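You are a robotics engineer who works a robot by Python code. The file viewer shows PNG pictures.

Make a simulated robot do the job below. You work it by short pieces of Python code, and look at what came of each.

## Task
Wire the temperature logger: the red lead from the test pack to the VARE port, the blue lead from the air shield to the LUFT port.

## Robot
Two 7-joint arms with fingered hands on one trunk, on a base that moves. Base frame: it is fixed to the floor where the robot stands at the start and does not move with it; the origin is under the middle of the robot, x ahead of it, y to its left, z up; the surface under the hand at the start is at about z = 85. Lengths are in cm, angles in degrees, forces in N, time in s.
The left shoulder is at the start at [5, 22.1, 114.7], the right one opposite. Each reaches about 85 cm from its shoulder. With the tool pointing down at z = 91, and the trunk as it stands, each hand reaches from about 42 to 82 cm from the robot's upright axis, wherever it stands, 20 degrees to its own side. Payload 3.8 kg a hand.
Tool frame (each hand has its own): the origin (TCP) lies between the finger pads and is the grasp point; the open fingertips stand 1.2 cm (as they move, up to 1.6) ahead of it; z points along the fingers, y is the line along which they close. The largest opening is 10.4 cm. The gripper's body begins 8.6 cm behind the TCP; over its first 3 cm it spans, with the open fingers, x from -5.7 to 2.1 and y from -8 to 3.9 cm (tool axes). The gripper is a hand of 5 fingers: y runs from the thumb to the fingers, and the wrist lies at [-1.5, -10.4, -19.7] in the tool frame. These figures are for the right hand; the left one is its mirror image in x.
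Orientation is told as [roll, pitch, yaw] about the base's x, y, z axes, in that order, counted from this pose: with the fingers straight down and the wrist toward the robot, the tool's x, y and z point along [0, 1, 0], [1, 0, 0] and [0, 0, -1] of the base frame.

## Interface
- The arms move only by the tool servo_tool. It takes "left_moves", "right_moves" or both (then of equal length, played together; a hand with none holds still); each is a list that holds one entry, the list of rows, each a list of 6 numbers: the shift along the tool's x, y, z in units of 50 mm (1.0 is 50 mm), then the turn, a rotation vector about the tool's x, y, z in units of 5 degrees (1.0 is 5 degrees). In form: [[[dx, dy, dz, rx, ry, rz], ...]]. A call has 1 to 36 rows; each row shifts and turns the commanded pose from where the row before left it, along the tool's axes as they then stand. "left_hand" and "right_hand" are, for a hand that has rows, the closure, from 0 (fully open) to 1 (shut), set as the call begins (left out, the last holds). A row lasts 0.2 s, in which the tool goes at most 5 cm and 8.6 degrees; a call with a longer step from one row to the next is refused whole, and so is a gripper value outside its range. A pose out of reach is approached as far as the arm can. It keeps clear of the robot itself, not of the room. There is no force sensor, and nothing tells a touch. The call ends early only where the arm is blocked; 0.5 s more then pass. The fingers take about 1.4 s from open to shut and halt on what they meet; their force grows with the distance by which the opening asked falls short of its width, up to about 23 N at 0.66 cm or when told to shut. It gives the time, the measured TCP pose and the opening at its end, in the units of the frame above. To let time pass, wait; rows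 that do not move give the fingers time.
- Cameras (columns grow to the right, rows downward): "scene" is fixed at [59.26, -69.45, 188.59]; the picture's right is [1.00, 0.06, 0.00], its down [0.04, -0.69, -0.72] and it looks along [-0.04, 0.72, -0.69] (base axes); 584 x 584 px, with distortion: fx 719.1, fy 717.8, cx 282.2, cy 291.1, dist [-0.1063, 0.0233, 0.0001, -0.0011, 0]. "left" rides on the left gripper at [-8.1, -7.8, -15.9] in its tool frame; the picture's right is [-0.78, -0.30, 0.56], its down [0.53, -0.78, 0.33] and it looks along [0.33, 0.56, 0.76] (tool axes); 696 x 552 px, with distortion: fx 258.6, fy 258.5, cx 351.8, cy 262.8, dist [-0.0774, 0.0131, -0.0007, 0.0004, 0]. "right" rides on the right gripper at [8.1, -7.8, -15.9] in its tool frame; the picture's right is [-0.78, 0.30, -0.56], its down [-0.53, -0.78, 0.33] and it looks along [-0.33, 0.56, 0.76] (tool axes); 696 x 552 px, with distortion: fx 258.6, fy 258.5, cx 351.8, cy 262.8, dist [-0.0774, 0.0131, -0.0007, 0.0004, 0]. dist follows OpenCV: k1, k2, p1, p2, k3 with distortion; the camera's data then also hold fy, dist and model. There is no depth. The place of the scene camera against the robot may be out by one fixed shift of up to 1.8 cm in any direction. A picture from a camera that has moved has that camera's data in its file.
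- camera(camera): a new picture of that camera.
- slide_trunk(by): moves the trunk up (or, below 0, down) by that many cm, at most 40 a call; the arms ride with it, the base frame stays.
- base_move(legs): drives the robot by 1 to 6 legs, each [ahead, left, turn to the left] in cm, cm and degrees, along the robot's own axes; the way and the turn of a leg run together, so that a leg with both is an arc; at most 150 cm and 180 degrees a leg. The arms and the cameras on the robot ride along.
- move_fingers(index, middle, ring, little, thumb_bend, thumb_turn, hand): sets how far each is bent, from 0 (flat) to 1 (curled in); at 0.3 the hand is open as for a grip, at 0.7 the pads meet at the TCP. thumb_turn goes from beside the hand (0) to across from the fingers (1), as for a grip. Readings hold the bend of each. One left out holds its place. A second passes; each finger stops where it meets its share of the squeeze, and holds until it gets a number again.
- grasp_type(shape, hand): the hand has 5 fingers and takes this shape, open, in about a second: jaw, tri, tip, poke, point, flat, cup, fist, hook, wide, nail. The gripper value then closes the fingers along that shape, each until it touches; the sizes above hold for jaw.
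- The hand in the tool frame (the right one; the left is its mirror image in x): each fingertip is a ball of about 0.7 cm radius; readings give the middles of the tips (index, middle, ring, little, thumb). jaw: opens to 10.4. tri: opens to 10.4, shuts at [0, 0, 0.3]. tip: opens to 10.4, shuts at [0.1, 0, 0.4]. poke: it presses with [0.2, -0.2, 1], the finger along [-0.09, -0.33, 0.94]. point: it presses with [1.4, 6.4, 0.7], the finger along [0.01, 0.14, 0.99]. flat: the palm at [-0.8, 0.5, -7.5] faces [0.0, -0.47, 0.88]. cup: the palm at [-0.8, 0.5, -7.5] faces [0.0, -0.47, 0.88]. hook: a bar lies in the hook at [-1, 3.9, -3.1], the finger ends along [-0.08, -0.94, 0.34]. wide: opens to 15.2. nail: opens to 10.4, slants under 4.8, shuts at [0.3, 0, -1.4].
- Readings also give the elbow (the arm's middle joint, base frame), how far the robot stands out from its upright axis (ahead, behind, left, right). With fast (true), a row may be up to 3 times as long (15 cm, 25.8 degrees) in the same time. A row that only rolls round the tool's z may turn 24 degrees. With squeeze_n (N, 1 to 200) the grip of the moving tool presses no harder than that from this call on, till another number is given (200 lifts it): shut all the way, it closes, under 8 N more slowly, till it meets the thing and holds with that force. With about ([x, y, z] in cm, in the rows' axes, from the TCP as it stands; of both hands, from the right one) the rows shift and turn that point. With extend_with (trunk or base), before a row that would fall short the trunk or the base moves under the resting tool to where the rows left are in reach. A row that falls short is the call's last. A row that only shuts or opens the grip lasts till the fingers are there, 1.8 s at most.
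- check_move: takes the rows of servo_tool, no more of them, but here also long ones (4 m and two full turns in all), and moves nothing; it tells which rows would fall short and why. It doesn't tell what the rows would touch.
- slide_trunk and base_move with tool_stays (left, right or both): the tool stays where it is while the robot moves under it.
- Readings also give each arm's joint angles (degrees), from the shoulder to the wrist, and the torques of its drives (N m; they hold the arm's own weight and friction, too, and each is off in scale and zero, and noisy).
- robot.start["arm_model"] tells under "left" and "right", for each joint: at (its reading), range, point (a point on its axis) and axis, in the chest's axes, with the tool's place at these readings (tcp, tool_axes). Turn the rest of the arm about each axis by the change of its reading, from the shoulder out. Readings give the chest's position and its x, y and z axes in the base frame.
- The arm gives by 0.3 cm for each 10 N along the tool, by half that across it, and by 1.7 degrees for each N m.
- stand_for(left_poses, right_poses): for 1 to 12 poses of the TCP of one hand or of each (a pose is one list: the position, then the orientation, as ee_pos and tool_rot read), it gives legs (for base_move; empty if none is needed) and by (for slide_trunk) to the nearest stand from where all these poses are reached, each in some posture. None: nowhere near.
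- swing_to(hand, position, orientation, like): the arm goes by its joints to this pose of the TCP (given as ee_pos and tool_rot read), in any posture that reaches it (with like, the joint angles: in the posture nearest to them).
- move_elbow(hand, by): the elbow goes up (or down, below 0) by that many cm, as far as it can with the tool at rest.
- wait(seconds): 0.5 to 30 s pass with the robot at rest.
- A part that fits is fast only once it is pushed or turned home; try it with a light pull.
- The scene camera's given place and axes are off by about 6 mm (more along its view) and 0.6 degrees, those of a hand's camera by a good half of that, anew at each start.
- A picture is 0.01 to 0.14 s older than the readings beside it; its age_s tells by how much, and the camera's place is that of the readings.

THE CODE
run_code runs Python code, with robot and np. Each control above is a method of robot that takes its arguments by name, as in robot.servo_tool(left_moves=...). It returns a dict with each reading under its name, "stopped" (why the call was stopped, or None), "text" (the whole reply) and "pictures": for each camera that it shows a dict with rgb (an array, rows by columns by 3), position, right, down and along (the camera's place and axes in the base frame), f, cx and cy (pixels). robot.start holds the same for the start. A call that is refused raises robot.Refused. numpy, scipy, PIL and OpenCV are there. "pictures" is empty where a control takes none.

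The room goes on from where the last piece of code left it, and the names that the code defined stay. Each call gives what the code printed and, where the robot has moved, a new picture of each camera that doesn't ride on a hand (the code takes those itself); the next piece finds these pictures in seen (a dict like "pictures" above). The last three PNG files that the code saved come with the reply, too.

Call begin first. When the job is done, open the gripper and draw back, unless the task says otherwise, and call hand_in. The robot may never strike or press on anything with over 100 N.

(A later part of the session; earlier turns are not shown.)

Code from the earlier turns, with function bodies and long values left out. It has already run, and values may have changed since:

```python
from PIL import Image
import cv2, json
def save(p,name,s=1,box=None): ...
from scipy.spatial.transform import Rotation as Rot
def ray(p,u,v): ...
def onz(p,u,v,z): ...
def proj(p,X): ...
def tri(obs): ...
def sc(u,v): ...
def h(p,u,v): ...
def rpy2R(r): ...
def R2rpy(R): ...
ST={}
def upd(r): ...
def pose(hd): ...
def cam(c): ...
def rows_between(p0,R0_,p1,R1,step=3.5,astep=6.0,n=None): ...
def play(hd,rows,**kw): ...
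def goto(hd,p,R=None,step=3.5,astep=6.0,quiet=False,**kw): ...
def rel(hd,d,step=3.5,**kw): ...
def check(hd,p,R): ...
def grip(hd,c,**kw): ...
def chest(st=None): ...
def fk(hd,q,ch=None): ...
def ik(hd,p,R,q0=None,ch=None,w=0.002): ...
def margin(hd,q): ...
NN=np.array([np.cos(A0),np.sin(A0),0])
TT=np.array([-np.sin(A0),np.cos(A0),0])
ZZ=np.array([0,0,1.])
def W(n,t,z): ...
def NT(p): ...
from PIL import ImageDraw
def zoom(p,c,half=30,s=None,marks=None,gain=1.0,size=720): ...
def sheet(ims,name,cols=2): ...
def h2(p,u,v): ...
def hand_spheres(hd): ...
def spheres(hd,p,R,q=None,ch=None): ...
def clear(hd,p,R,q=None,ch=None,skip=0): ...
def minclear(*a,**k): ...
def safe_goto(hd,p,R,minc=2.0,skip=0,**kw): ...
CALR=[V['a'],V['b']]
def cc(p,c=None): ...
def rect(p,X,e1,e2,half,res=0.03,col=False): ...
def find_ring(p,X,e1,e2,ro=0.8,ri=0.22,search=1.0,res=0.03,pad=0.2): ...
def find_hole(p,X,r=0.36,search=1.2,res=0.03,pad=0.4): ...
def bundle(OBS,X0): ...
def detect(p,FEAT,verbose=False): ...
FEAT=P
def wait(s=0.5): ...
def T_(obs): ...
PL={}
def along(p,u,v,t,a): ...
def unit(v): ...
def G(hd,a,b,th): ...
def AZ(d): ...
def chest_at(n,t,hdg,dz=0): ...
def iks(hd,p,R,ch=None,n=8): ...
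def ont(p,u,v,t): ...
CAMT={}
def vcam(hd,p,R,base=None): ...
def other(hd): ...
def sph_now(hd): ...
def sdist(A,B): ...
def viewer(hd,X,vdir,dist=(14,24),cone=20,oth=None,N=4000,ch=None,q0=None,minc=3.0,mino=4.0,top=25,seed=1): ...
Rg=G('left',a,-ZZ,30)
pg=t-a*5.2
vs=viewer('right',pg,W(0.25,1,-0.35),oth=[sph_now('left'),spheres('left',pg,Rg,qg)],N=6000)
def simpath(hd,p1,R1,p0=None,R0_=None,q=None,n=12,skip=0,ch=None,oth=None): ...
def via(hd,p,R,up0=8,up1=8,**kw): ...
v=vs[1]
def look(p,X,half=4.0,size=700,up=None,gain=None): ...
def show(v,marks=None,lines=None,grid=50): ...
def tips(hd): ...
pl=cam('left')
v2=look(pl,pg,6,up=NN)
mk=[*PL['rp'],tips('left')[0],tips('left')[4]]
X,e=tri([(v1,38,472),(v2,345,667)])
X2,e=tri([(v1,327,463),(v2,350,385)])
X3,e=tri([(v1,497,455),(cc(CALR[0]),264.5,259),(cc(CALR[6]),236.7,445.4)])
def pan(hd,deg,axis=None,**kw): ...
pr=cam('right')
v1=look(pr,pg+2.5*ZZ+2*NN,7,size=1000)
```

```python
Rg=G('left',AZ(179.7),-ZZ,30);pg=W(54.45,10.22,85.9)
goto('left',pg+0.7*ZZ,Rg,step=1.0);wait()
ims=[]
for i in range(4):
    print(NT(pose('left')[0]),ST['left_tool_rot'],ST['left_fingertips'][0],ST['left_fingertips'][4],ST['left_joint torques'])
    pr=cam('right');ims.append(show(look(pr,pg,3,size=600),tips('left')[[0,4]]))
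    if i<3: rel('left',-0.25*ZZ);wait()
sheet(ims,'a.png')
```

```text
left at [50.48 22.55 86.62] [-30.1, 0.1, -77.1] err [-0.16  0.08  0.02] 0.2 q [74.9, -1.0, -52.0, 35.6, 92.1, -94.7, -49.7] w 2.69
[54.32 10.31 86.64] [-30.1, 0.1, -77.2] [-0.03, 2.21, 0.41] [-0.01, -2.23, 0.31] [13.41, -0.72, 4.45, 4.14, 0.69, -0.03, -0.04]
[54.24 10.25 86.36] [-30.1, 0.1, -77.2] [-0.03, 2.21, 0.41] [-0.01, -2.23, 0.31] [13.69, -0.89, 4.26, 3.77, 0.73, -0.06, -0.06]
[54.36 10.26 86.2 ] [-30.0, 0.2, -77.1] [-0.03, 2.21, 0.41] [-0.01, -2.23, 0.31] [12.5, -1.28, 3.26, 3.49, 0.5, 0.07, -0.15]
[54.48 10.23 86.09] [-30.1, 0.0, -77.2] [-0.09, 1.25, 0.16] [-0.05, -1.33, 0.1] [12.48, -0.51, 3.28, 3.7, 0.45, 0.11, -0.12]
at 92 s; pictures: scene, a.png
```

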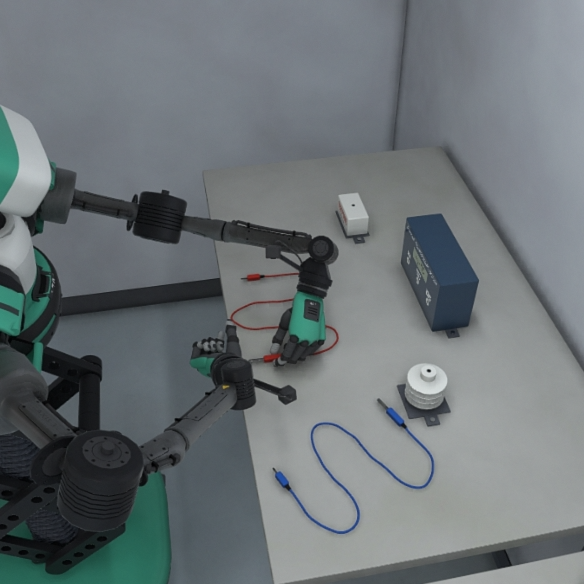

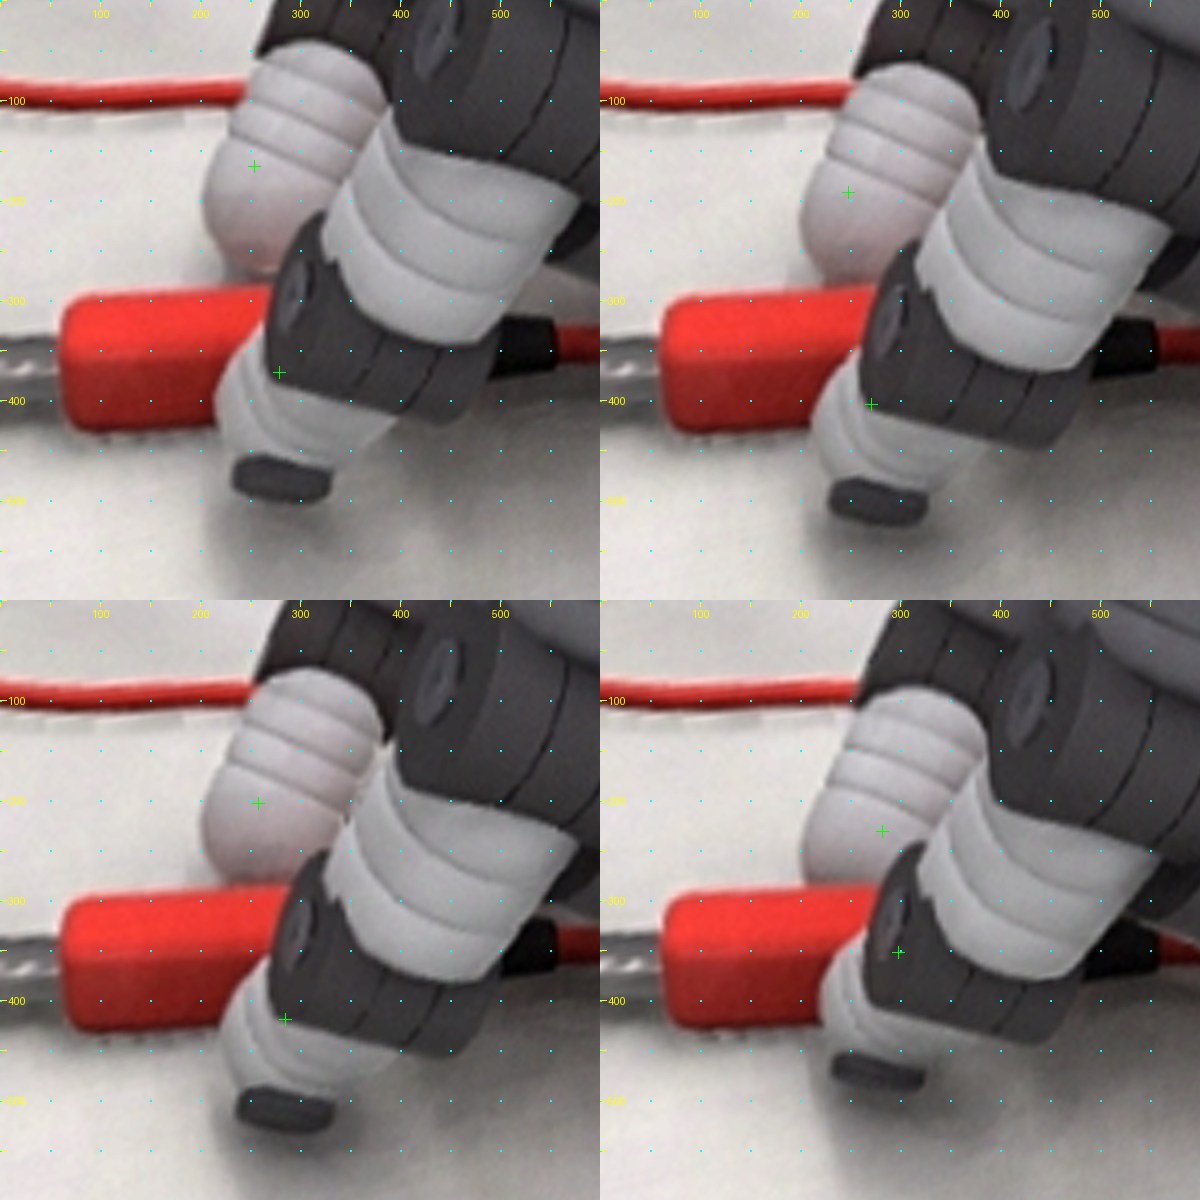

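```python
def status(hd): print(NT(pose(hd)[0]),ST[hd+'_tool_rot'],'w',ST[hd+'_width'],ST[hd+'_fingertips'][0],ST[hd+'_fingertips'][4],ST[hd+'_joint torques'])
rel('left',0.45*ZZ);wait();status('left')
pr=cam('right');pl=cam('left')
sheet([show(look(pr,pg,3,size=600),tips('left')[[0,4]]),show(look(pl,pg,4,size=600,up=NN),tips('left')[[0,4]])],'a.png')
```

```text
[54.41 10.2  86.39] [-30.0, 0.1, -77.1] w 2.98 [0.0, 2.18, 0.37] [0.13, -2.39, 0.24] [12.89, -1.36, 3.97, 3.97, 0.71, 0.03, -0.15]
at 93 s; pictures: scene, a.png
```

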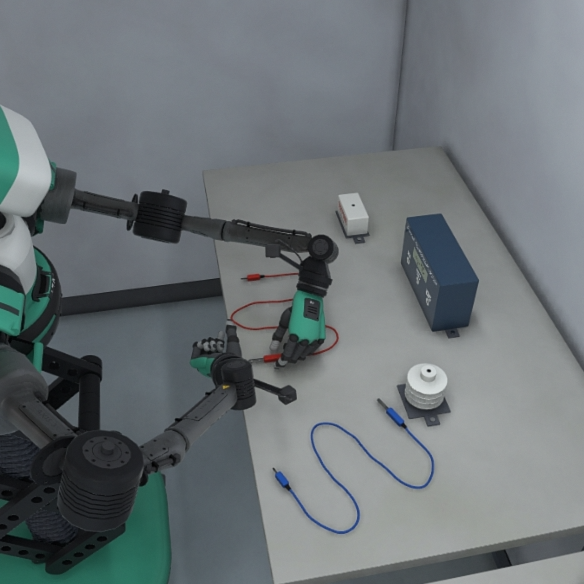

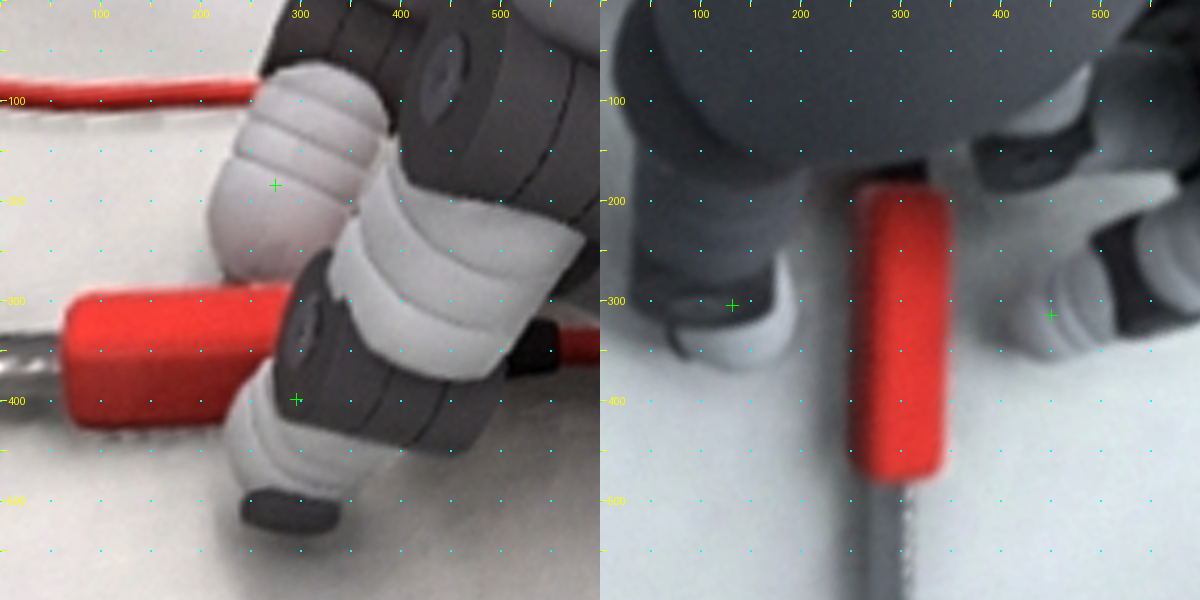

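```python
rel('left',-0.2*ZZ);wait();status('left')
grip('left',1.0,squeeze_n=10);wait();status('left')
def pair(X,half=4,upl=None,upr=None,marks=None,size=700):
    global pr,pl,vr,vl
    pr=cam('right');pl=cam('left');vr=look(pr,X,half,size,up=upr);vl=look(pl,X,half,size,up=upl)
    return [show(vr,marks),show(vl,marks)]
ims=pair(pg-NN,4.5,upl=NN)
rel('left',1.5*ZZ,step=0.5);wait();status('left')
ims+=pair(pg-NN+1.5*ZZ,4.5,upl=NN)
sheet(ims,'a.png')
```

```text
[54.37 10.15 86.24] [-30.0, 0.0, -77.2] w 2.87 [0.03, 2.06, 0.39] [0.0, -2.1, 0.29] [12.52, -1.07, 3.05, 2.89, 0.36, -0.12, -0.12]
[54.35 10.19 86.21] [-30.0, 0.1, -77.2] w 0.73 [-0.07, 0.94, 0.37] [-0.09, -1.38, 0.32] [12.72, -0.68, 3.19, 3.85, 0.5, 0.19, -0.12]
[54.26 10.18 87.64] [-30.0, 0.1, -77.1] w 0.69 [-0.16, 1.01, 0.43] [-0.07, -1.31, 0.3] [13.62, -1.53, 4.68, 3.78, 0.71, 0.05, -0.04]
at 97 s; pictures: scene, a.png
```

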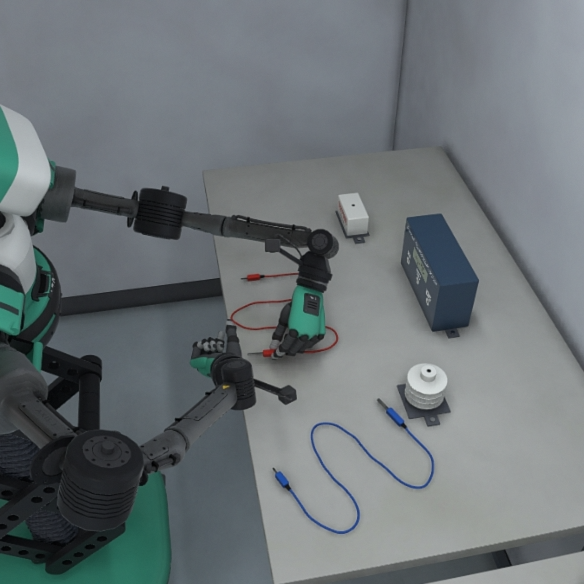

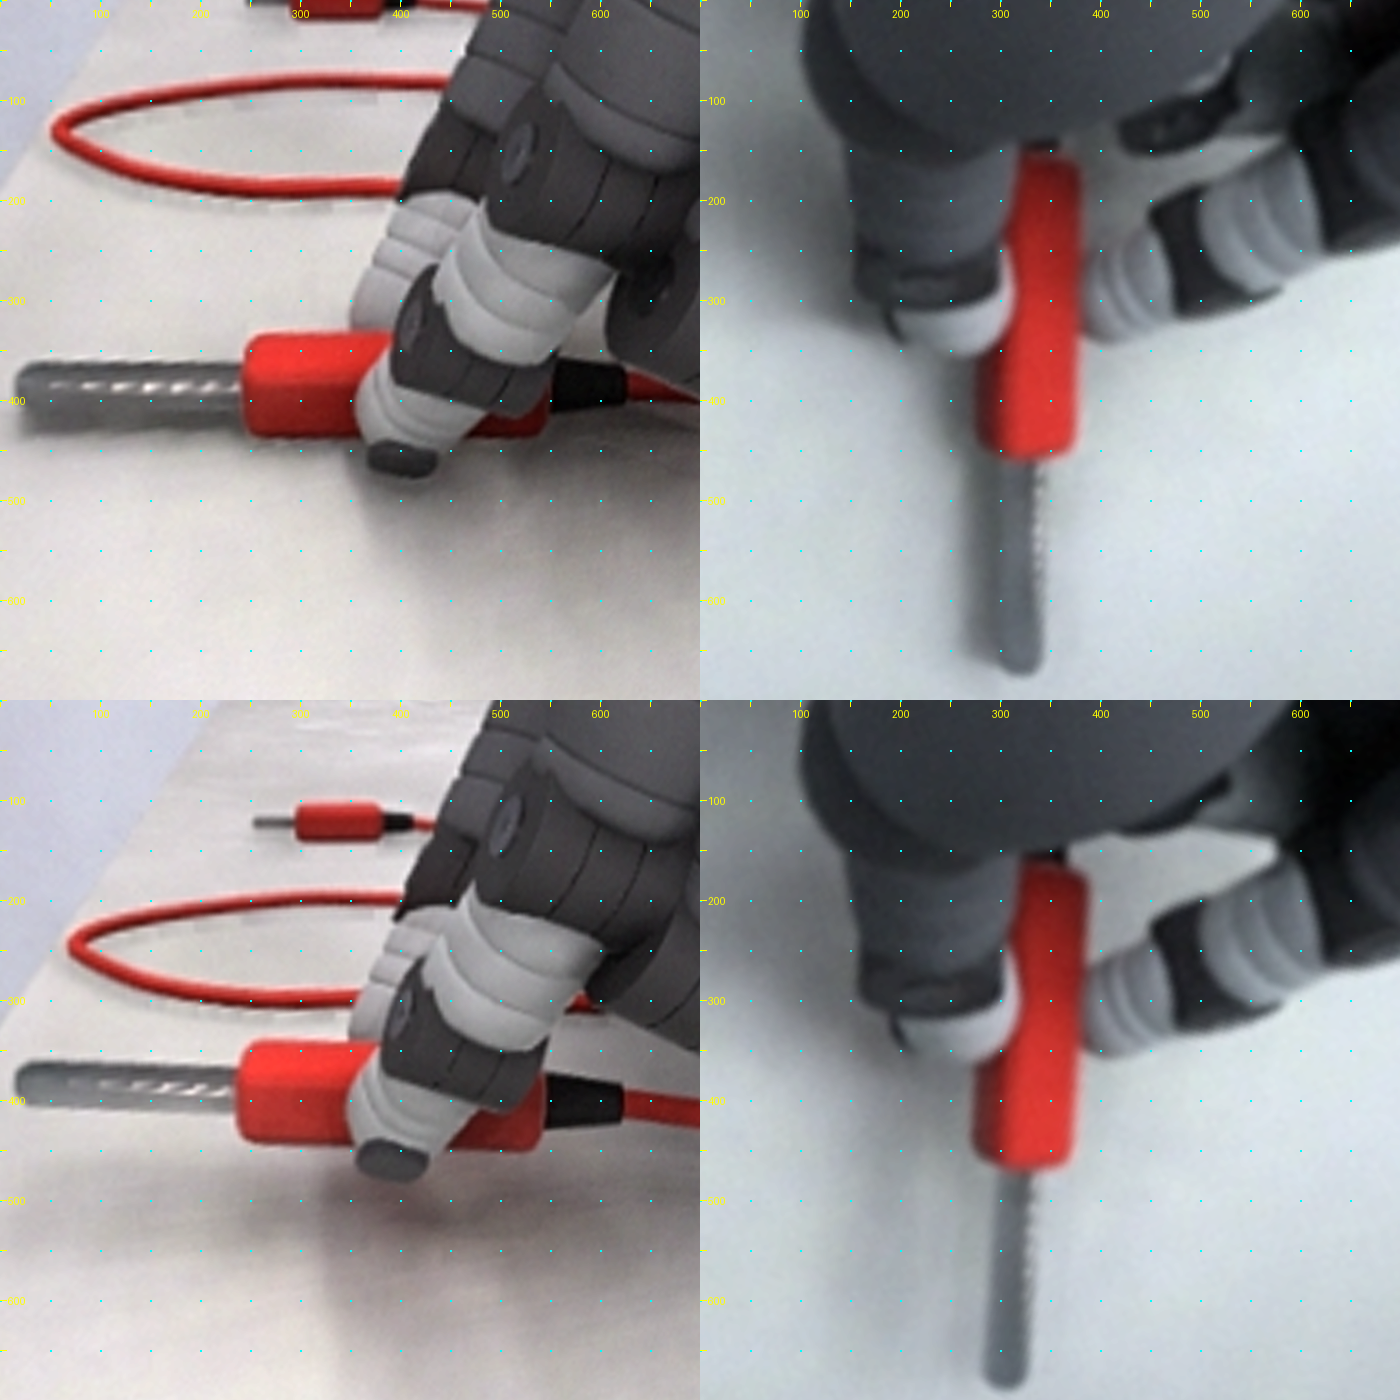

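```python
def inhand(hd,half=5,size=700,p=None,off=1.5):
    p=p or cam(hd);st=p['st'];P=np.array(st[hd+'_ee_pos']);R=rpy2R(st[hd+'_tool_rot']);s=1 if hd=='right' else -1
    q=vcam(hd,np.zeros(3),np.eye(3),base=p)
    a=np.array([s*0.866,0,0.5])
    return look(q,a*off+np.array([0,0,0.4]),half,size,up=-a)
H0=inhand('left')
wait(5);H1=inhand('left')
rel('left',4.5*ZZ+2*NN,step=1.0);wait(2);status('left');H2=inhand('left')
ims=pair(pose('left')[0]-NN,5,upl=NN)
sheet([show(H0),show(H1),show(H2),ims[0]],'a.png')
```

```text
[56.43 10.11 92.24] [-30.0, 0.0, -76.7] w 0.69 [-0.17, 1.01, 0.46] [-0.13, -1.34, 0.33] [14.14, -0.29, 3.69, 3.12, 0.7, -0.03, -0.01]
at 106 s; pictures: scene, a.png
```

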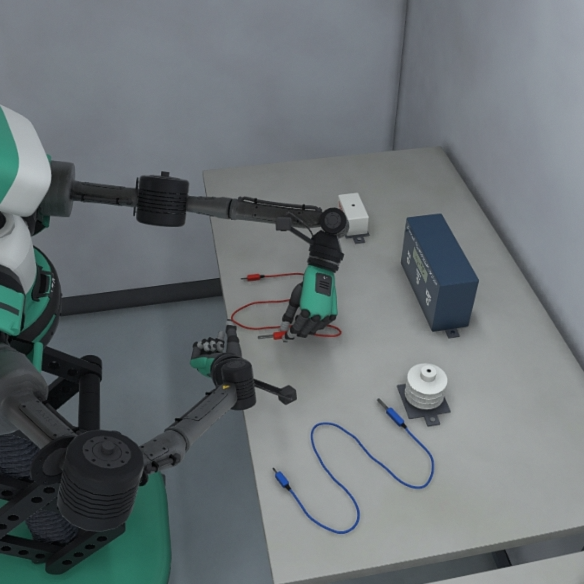

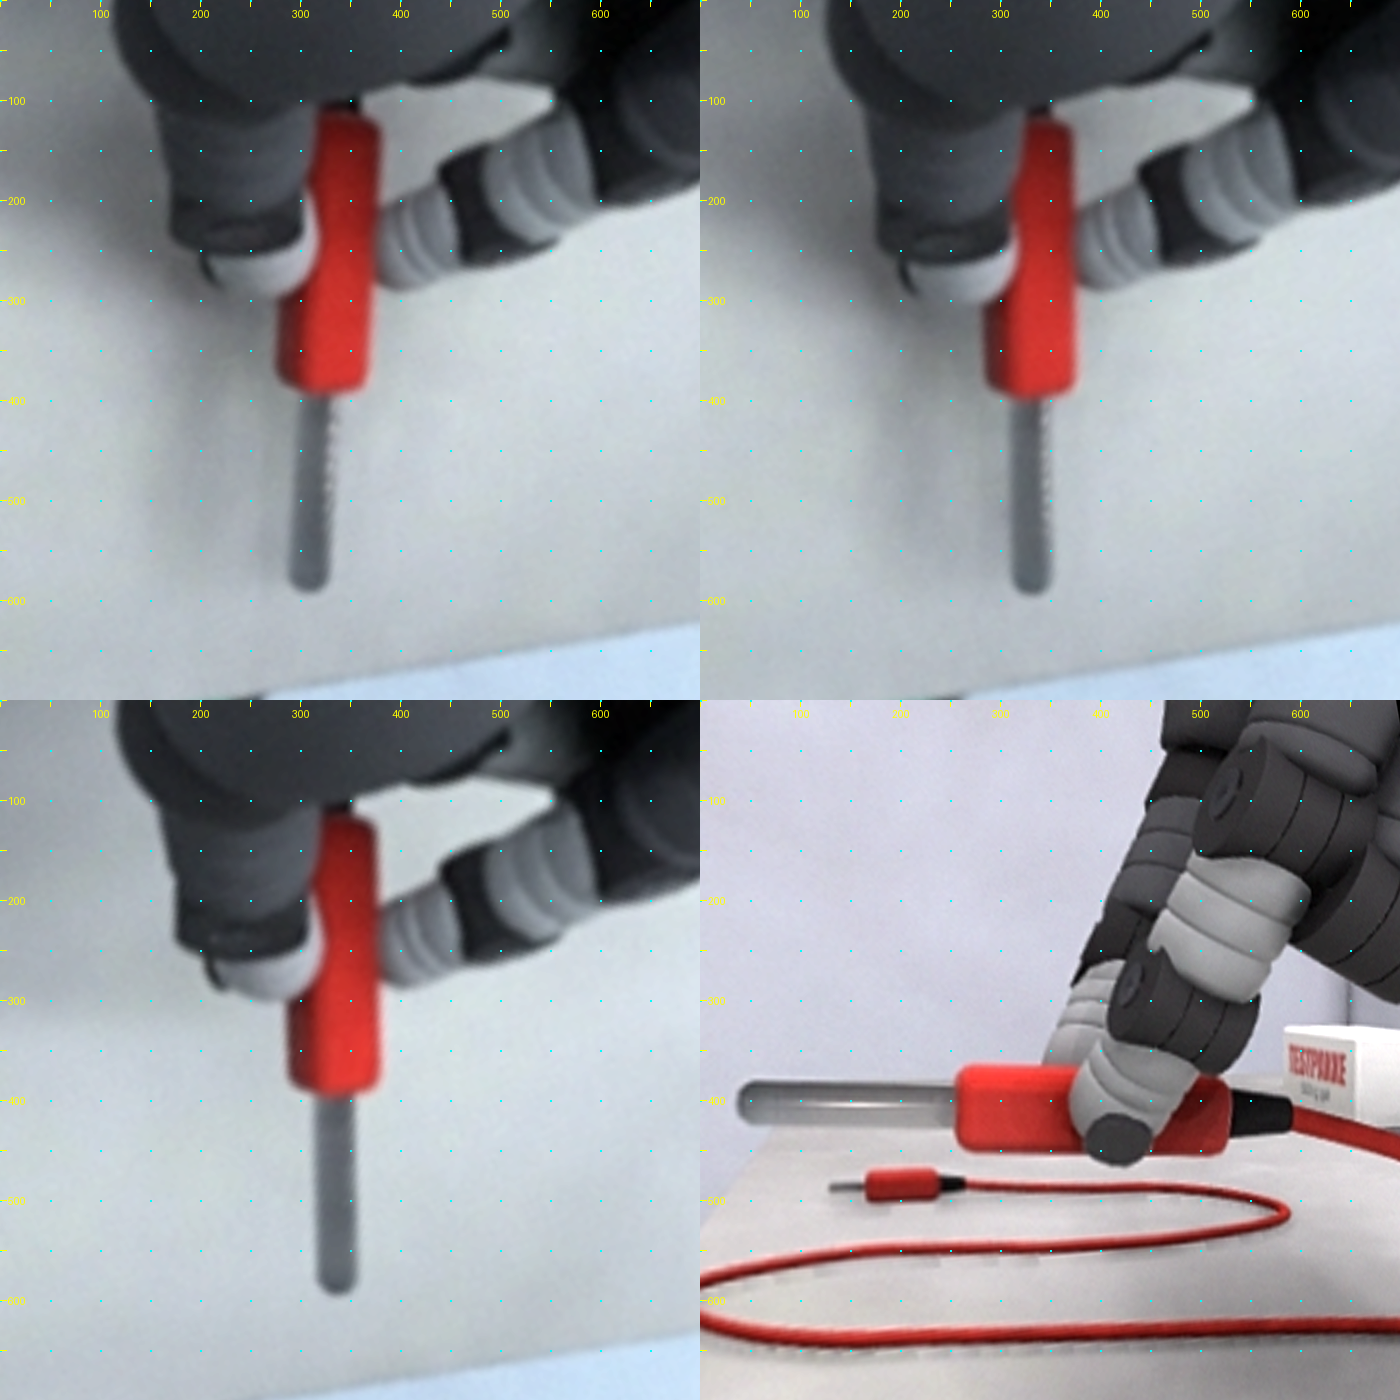

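```python
p,R=pose('right')
safe_goto('right',p+W(0,-10,10),R)
Rv=G('left',-ZZ,AZ(-20),30)
print(simpath('left',W(60,20,98),Rv))
r=safe_goto('left',W(60,20,98),Rv,step=2,astep=4)
wait();status('left')
H3=inhand('left');show(H3).save('a.png')
ch=chest_at(13,33,0)
for z in (92.9,98):
    q,e=ik('left',W(79.4,49.5,z),Rv,ch=ch);print(q.round(0),e,clear('left',W(79.4,49.5,z),Rv,q,ch))
```

```text
right at [ 43.17  13.38 101.99] [-97.5, 60.0, 176.7] err [-0.12 -0.13 -0.01] 0.3 q [112.7, 76.0, -113.2, 113.9, -27.1, 61.2, -51.5] w 2.07
(array([ 54.42,  47.92, -47.31, 109.95,  84.21, -40.96, -90.28]), 0.0, ('table', (6.7, 1)))
left at [53.71 33.64 97.78] [59.8, 0.1, -96.8] err [-0.08  0.37 -0.22] 0.2 q [54.0, 48.1, -46.5, 109.8, 84.9, -41.5, -91.1] w 0.71
[60.01 20.37 97.78] [59.8, 0.1, -96.8] w 0.71 [-0.03, 0.99, 0.54] [-0.13, -1.34, 0.33] [9.99, 2.41, 8.47, 2.89, 0.29, 0.82, 0.06]
[  52.   41.  -36.   80.  104.  -54. -126.] 0.0018278112198602382 {'table': (6.2, 14), 'table2': (81.1, 2), 'logger': (15.3, 0), 'pack': (1.2, 0), 'shield': (46.1, 2), 'wall': (32.9, 1)}
[  57.   43.  -36.   82.  103.  -56. -120.] 0.0016013655691583422 {'table': (11.3, 14), 'table2': (81.7, 2), 'logger': (15.3, 0), 'pack': (6.3, 0), 'shield': (46.5, 2), 'wall': (32.9, 1)}
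at 113 s; pictures: scene, a.png
```

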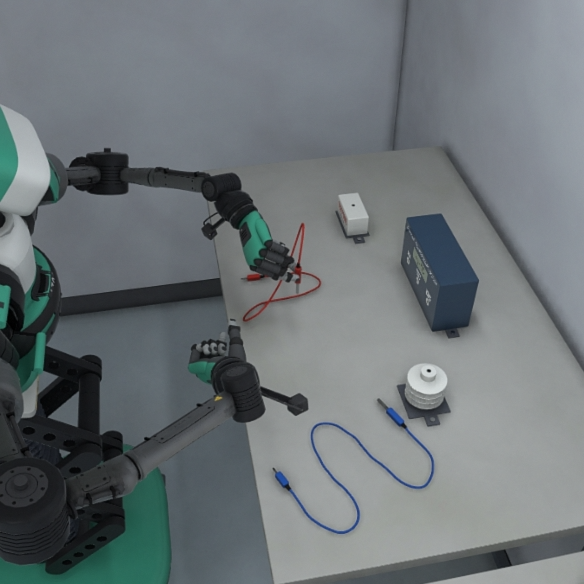

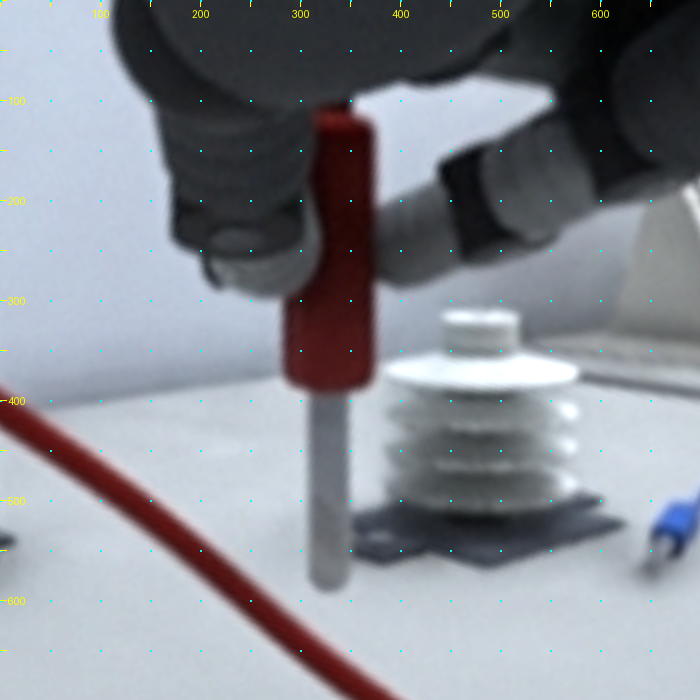

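```python
pr=cam('right')
v=look(pr,W(58,24,95),22,1000)
show(v).save('a.png')
save(seen['scene'],'b.png',4,(180,170,380,350))
```

```text
at 113 s; pictures: a.png, b.png
```

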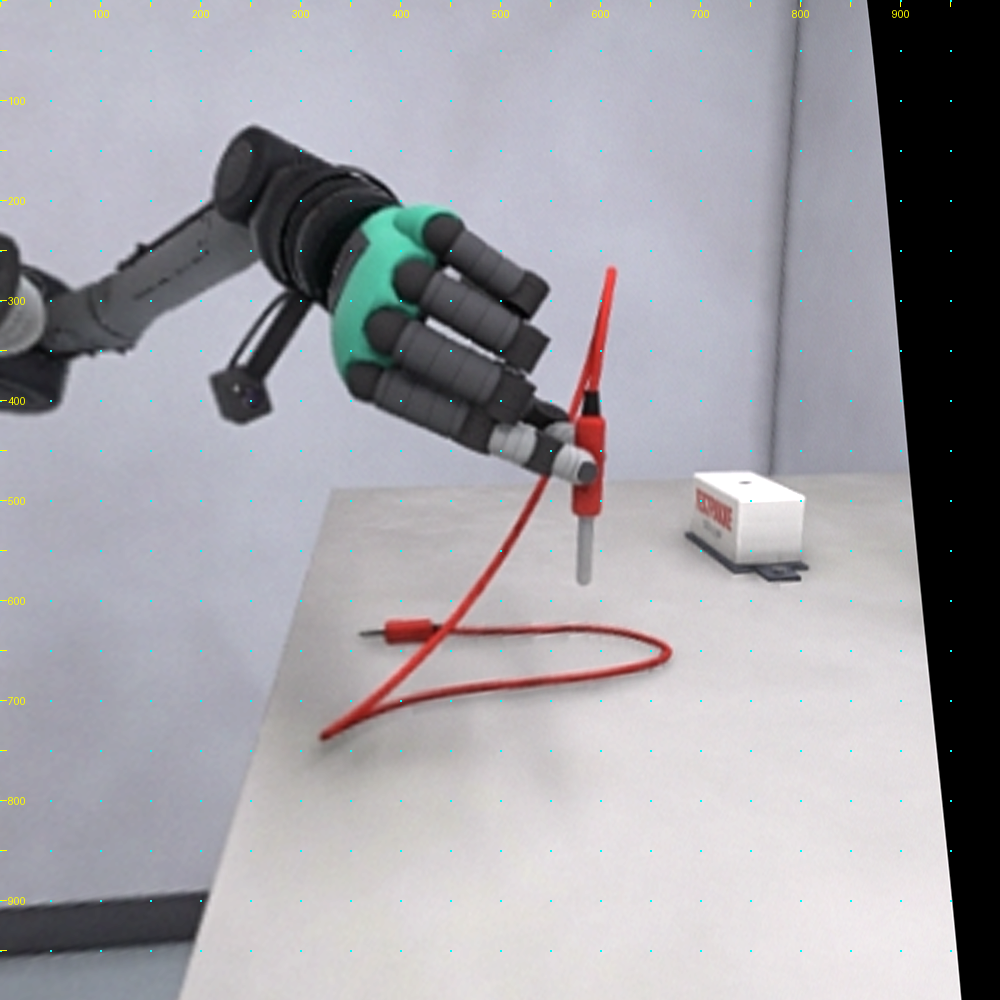

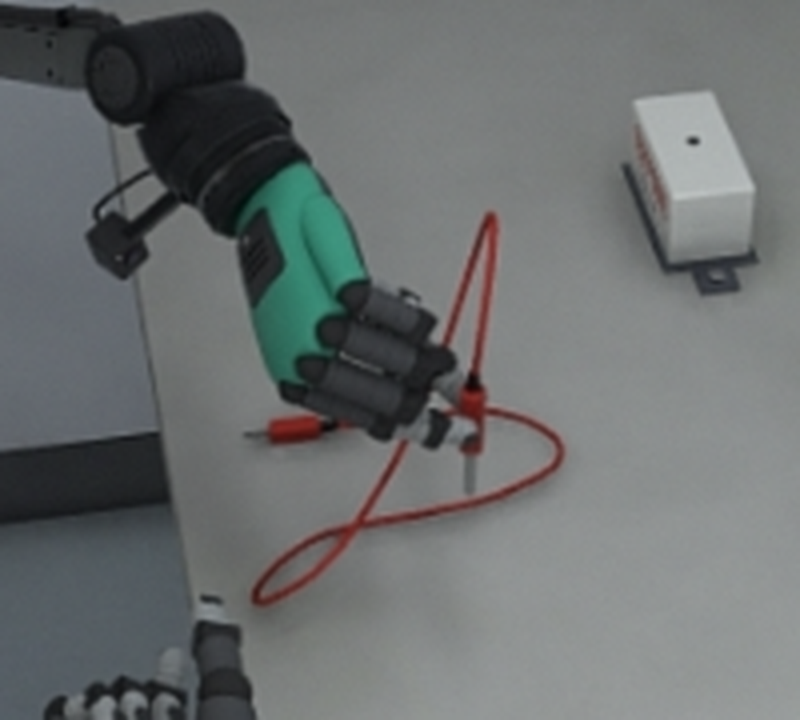

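```python
def basepos(): 
    x,y,hh=ST['robot x, y, heading'];return np.r_[NT([x,y,0])[:2],hh-13.3]
def base_to(n,t,hdg=0,**kw):
    b=basepos();d=np.array([n-b[0],t-b[1]]);c,s=np.cos(np.radians(b[2])),np.sin(np.radians(b[2]))
    legs=[]
    if np.linalg.norm(d)>0.3: legs.append([float(c*d[0]+s*d[1]),float(-s*d[0]+c*d[1]),0])
    if abs(hdg-b[2])>1: legs.append([0,0,float(hdg-b[2])])
    r=upd(robot.base_move(legs=legs,**kw));print('base',basepos(),'L',NT(pose('left')[0]),'R',NT(pose('right')[0]));return r
def scene(box=(180,150,500,470),s=2.2):
    p=cam('scene');im=Image.fromarray(p['rgb']).crop(box);return im.resize((int(im.width*s),int(im.height*s)),Image.LANCZOS)
base_to(13,20);a=scene()
base_to(13,33);wait();b=scene()
sheet([a,b,show(inhand('left'))],'a.png')
```

```text
base [13.84 20.11  0.  ] L [70.25 25.47 97.77] R [ 55.32   8.38 102.  ]
base [12.43 33.34  0.1 ] L [69.45 38.42 97.87] R [ 54.43  21.17 101.96]
at 117 s; pictures: scene, a.png
```

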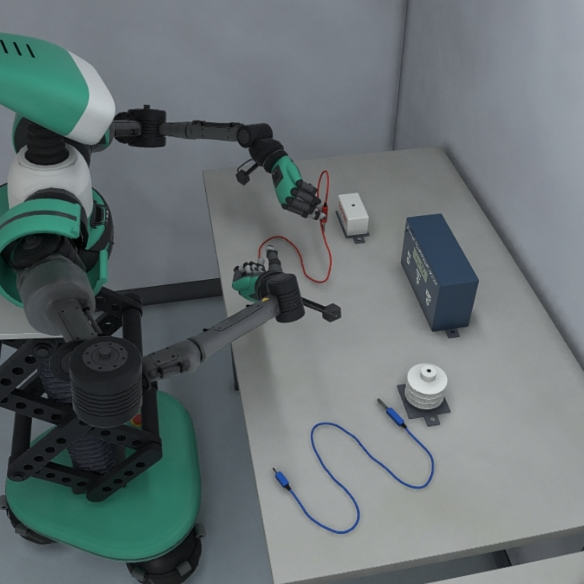

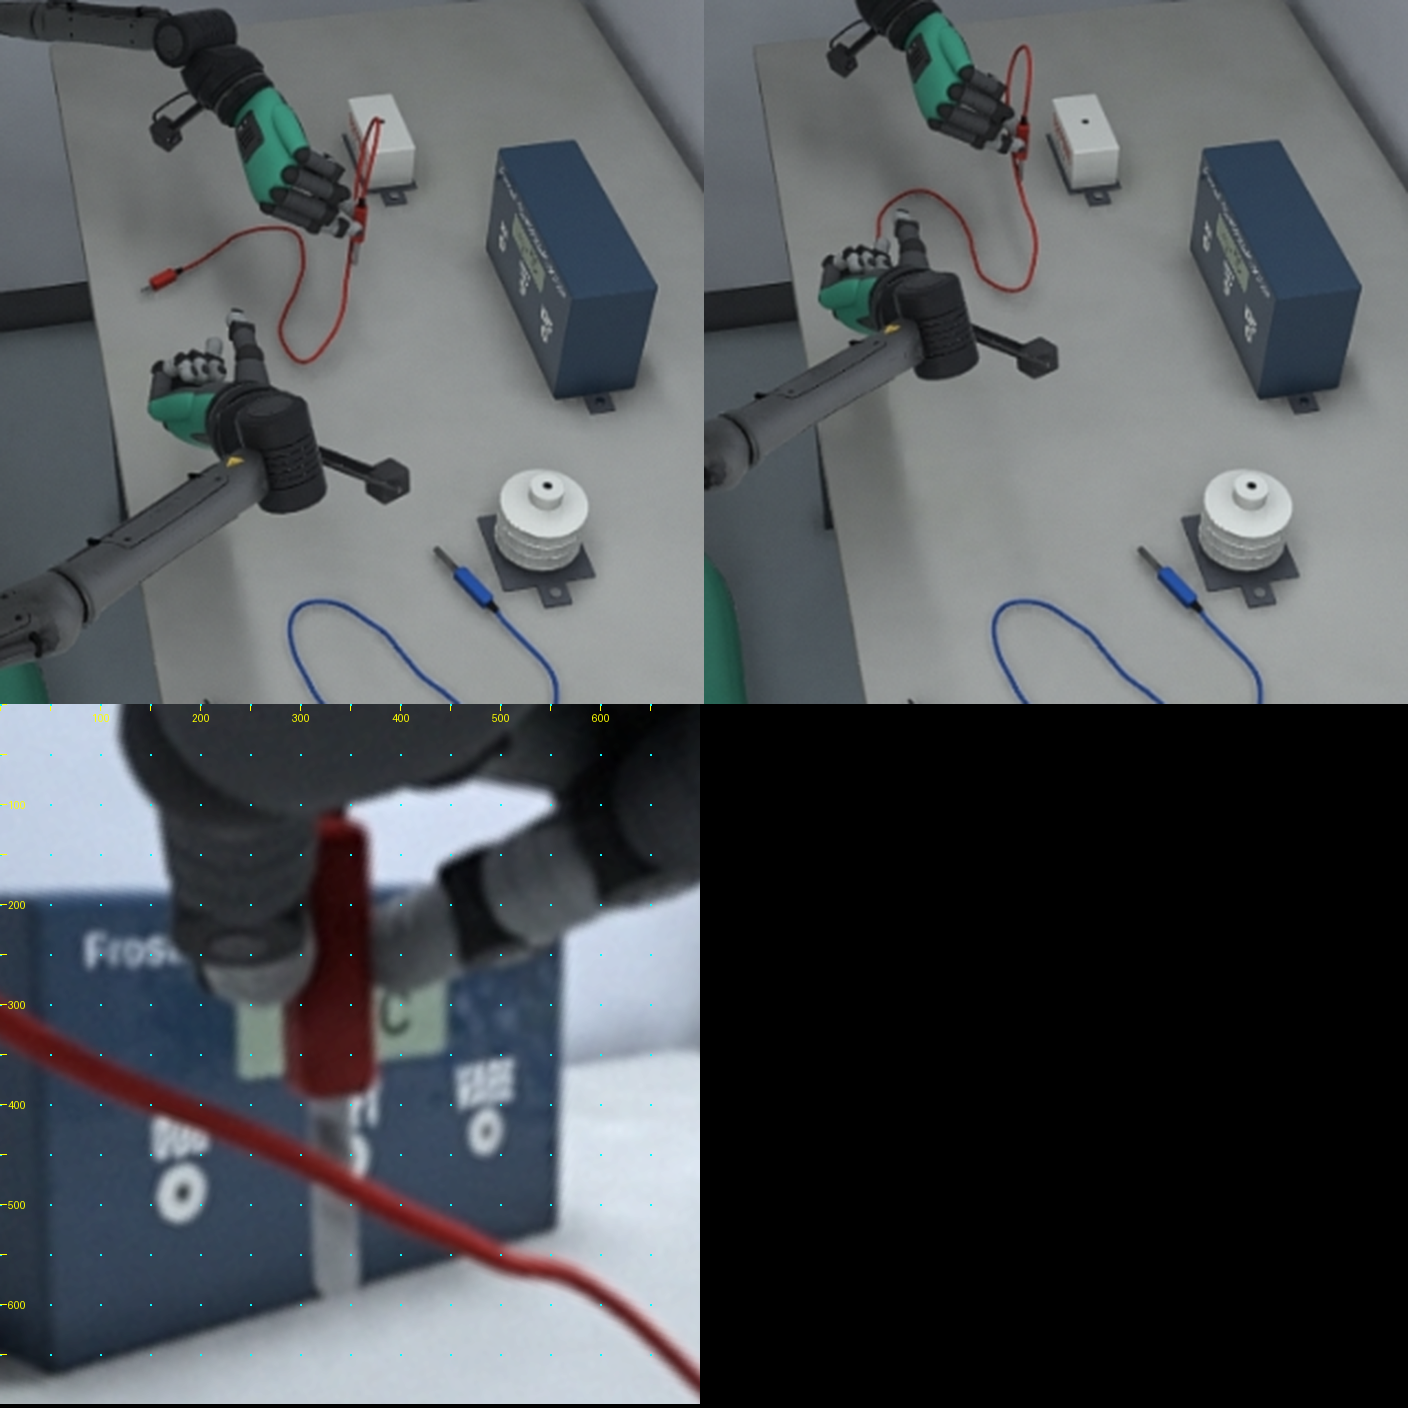

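```python
safe_goto('left',W(78,47,100),Rv,step=1.5)
HP=FEAT['pack']
qi,_=ik('left',HP+2.4*ZZ,Rv)
vs=viewer('right',HP+2*ZZ,W(0.6,0.8,-0.35),oth=[sph_now('left'),spheres('left',HP+2.4*ZZ,Rv,qi)],N=9000,dist=(15,24),minc=4,mino=5,top=40)
```

```text
left at [ 64.99  63.81 100.15] [59.8, 0.0, -96.9] err [-0.11  0.13  0.15] 0.3 q [60.0, 43.5, -39.4, 86.2, 101.4, -54.1, -113.7] w 0.69
0 D 22.0 dir [ 0.56  0.75 -0.36] (94, 154) turn 19 [61.61 50.69 97.03] [ 104.   24. -113.   98.  -32.   13.  -47.] ('table', (5.9, 4)) oth 5.9
1 D 21.5 dir [ 0.58  0.7  -0.43] (102, 138) turn 24 [61.71 51.72 96.24] [ 105.   21. -113.   97.  -53.   14.  -28.] ('table', (5.4, 4)) oth 5.8
2 D 23.3 dir [ 0.5   0.76 -0.42] (74, 233) turn 22 [61.4  47.59 94.37] [ 113.   21. -119.   97.  -46.   26.  -27.] ('table', (4.7, 4)) oth 6.9
3 D 23.5 dir [ 0.3   0.89 -0.35] (78, 238) turn 9 [62.71 44.4  97.54] [ 103.   28. -108.   85.  -26.   48.  -49.] ('table', (7.3, 4)) oth 5.4
4 D 22.7 dir [ 0.35  0.88 -0.33] (150, 80) turn 30 [ 62.02  45.89 100.34] [ 84.  32. -92.  89. -20.  38. -83.] ('table', (7.8, 9)) oth 5.5
at 120 s; pictures: scene
```

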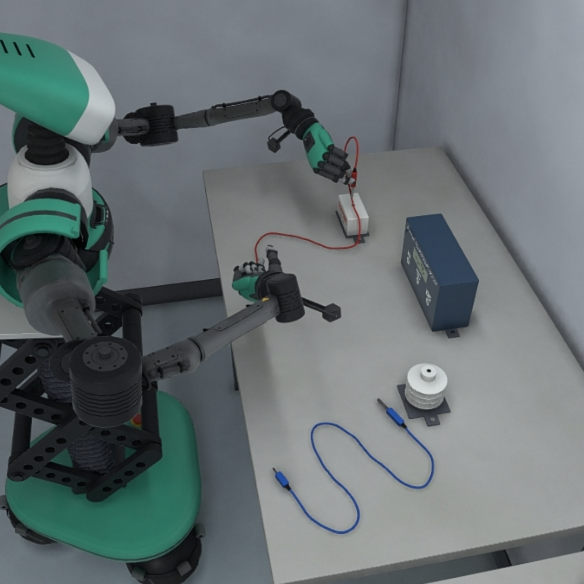

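```python
v=vs[3]
via('right',v['p']+1.5*ZZ,v['R'],up0=0,up1=4);wait()
ims=pair(HP+4.5*ZZ,7,marks=[HP])
sheet(ims,'a.png')
for p in(pl,pr): detect(p,FEAT,True)
```

```text
right at [62.66 44.26 98.94] [104.9, 28.0, -108.1, 85.8, -24.8, 48.3, -48.3]
   DOR 0.96 [0.14 0.02]
   LUFT 0.89 [0.2  0.02]
   VARE 0.82 [0.02 0.08]
   pack 0.97 [0.   0.21]
   shield 0.3 [ 0.  -0.6]
   pack 0.59 [ 0.09 -0.6 ]
at 123 s; pictures: scene, a.png
```

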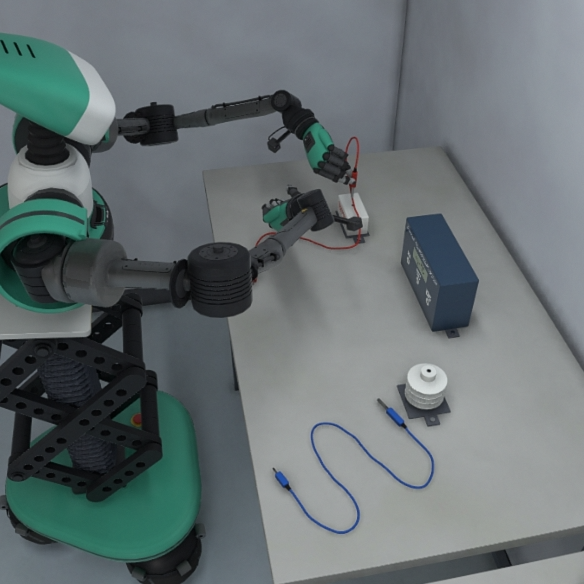

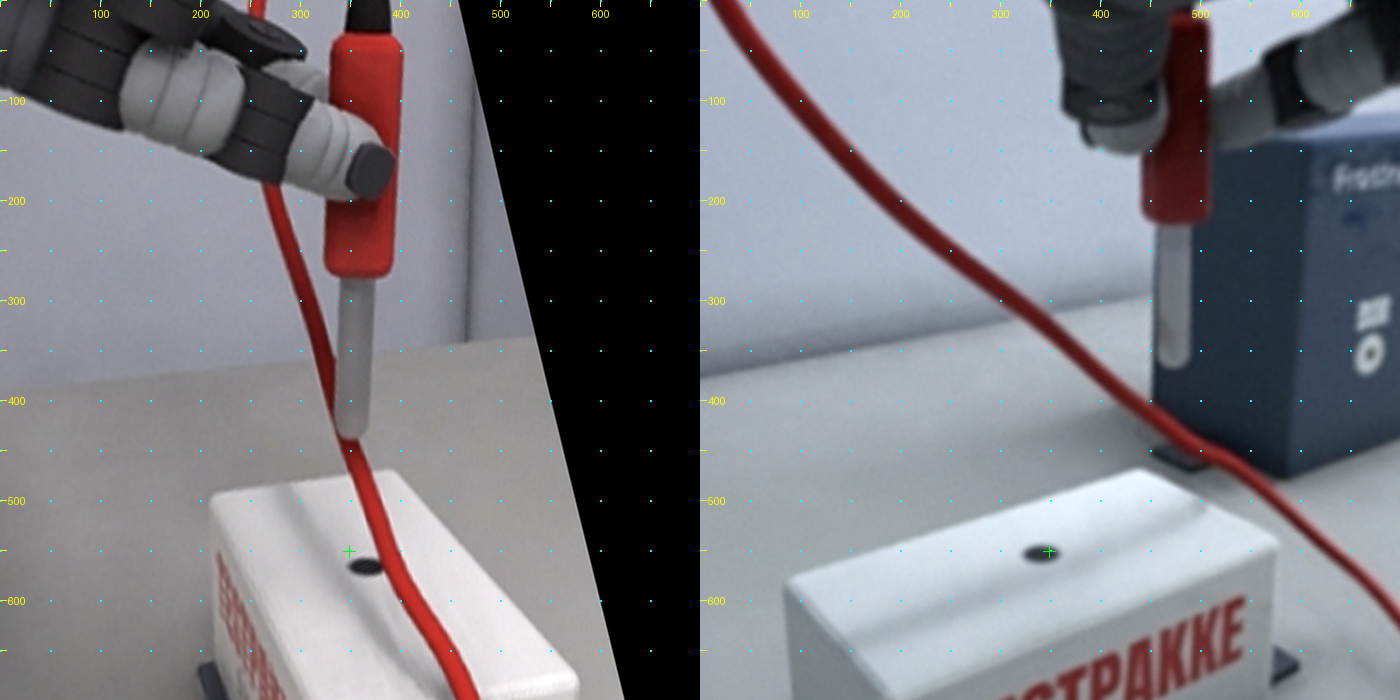

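```python
hole,e=tri([(vr,366,566),(vl,341,553)]);print('hole',NT(hole),e)
tip,e=tri([(vr,351,440),(vl,473,368)]);print('tip',NT(tip),e)
top,e=tri([(vr,367,35),(vl,482,15)]);print('top',NT(top),e)
cl_=np.array([(22,0),(100,115),(200,215),(300,295),(400,378),(490,448),(550,485),(620,550),(700,610)],float)
cl_=np.concatenate([np.linspace(a,b,20) for a,b in zip(cl_[:-1],cl_[1:])])
for uv in [(268,180),(300,290),(325,380),(355,450),(395,570),(440,640)]:
    b=min((tri([(vr,*uv),(vl,*w)]) for w in cl_),key=lambda x:x[1][0]);print(NT(b[0]),b[1])
```

```text
hole [79.79 49.45 90.28] [0.07, 0.07]
tip [78.59 46.88 94.34] [0.07, 0.07]
top [ 78.82  46.83 101.38] [0.07, 0.07]
[78.65 52.83 97.98] [0.01, 0.01]
[78.69 50.58 96.09] [0.01, 0.01]
[78.75 49.02 94.71] [0.03, 0.03]
[78.92 47.72 93.69] [0.01, 0.01]
[79.03 45.81 92.14] [0.01, 0.01]
[79.44 44.63 91.35] [0.01, 0.01]
at 123 s; pictures: none, as the robot has not moved
```

```python
p0,R=pose('left');tipoff=tip-p0
safe_goto('right',pose('right')[0]+W(-1,-4,0),pose('right')[1])
safe_goto('left',W(71,51,100),Rv,step=1.2)
tgt=hole+0.8*ZZ-tipoff
safe_goto('left',tgt-8*NN+1.5*TT,Rv,step=1.2);wait()
a=scene((230,120,430,320),3.5)
ims=pair(hole+2*ZZ-4*NN,9)
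sheet(ims+[a],'a.png')
```

```text
right at [50.79 53.44 98.9 ] [-88.9, 64.6, -168.6] err [ 0.02  0.1  -0.04] 0.1 q [105.6, 35.5, -108.5, 91.4, -26.1, 49.7, -49.2] w 2.07
left at [57.53 65.86 99.86] [60.2, -0.1, -96.6] err [ 0.17 -0.11 -0.14] 0.2 q [48.3, 58.7, -33.7, 102.8, 108.6, -49.4, -113.1] w 0.74
left at [57.44 66.23 96.8 ] [60.2, -0.1, -96.8] err [0.05 0.1  0.08] 0.2 q [43.9, 58.3, -33.0, 101.7, 109.5, -47.7, -117.9] w 0.74
at 128 s; pictures: scene, a.png
```

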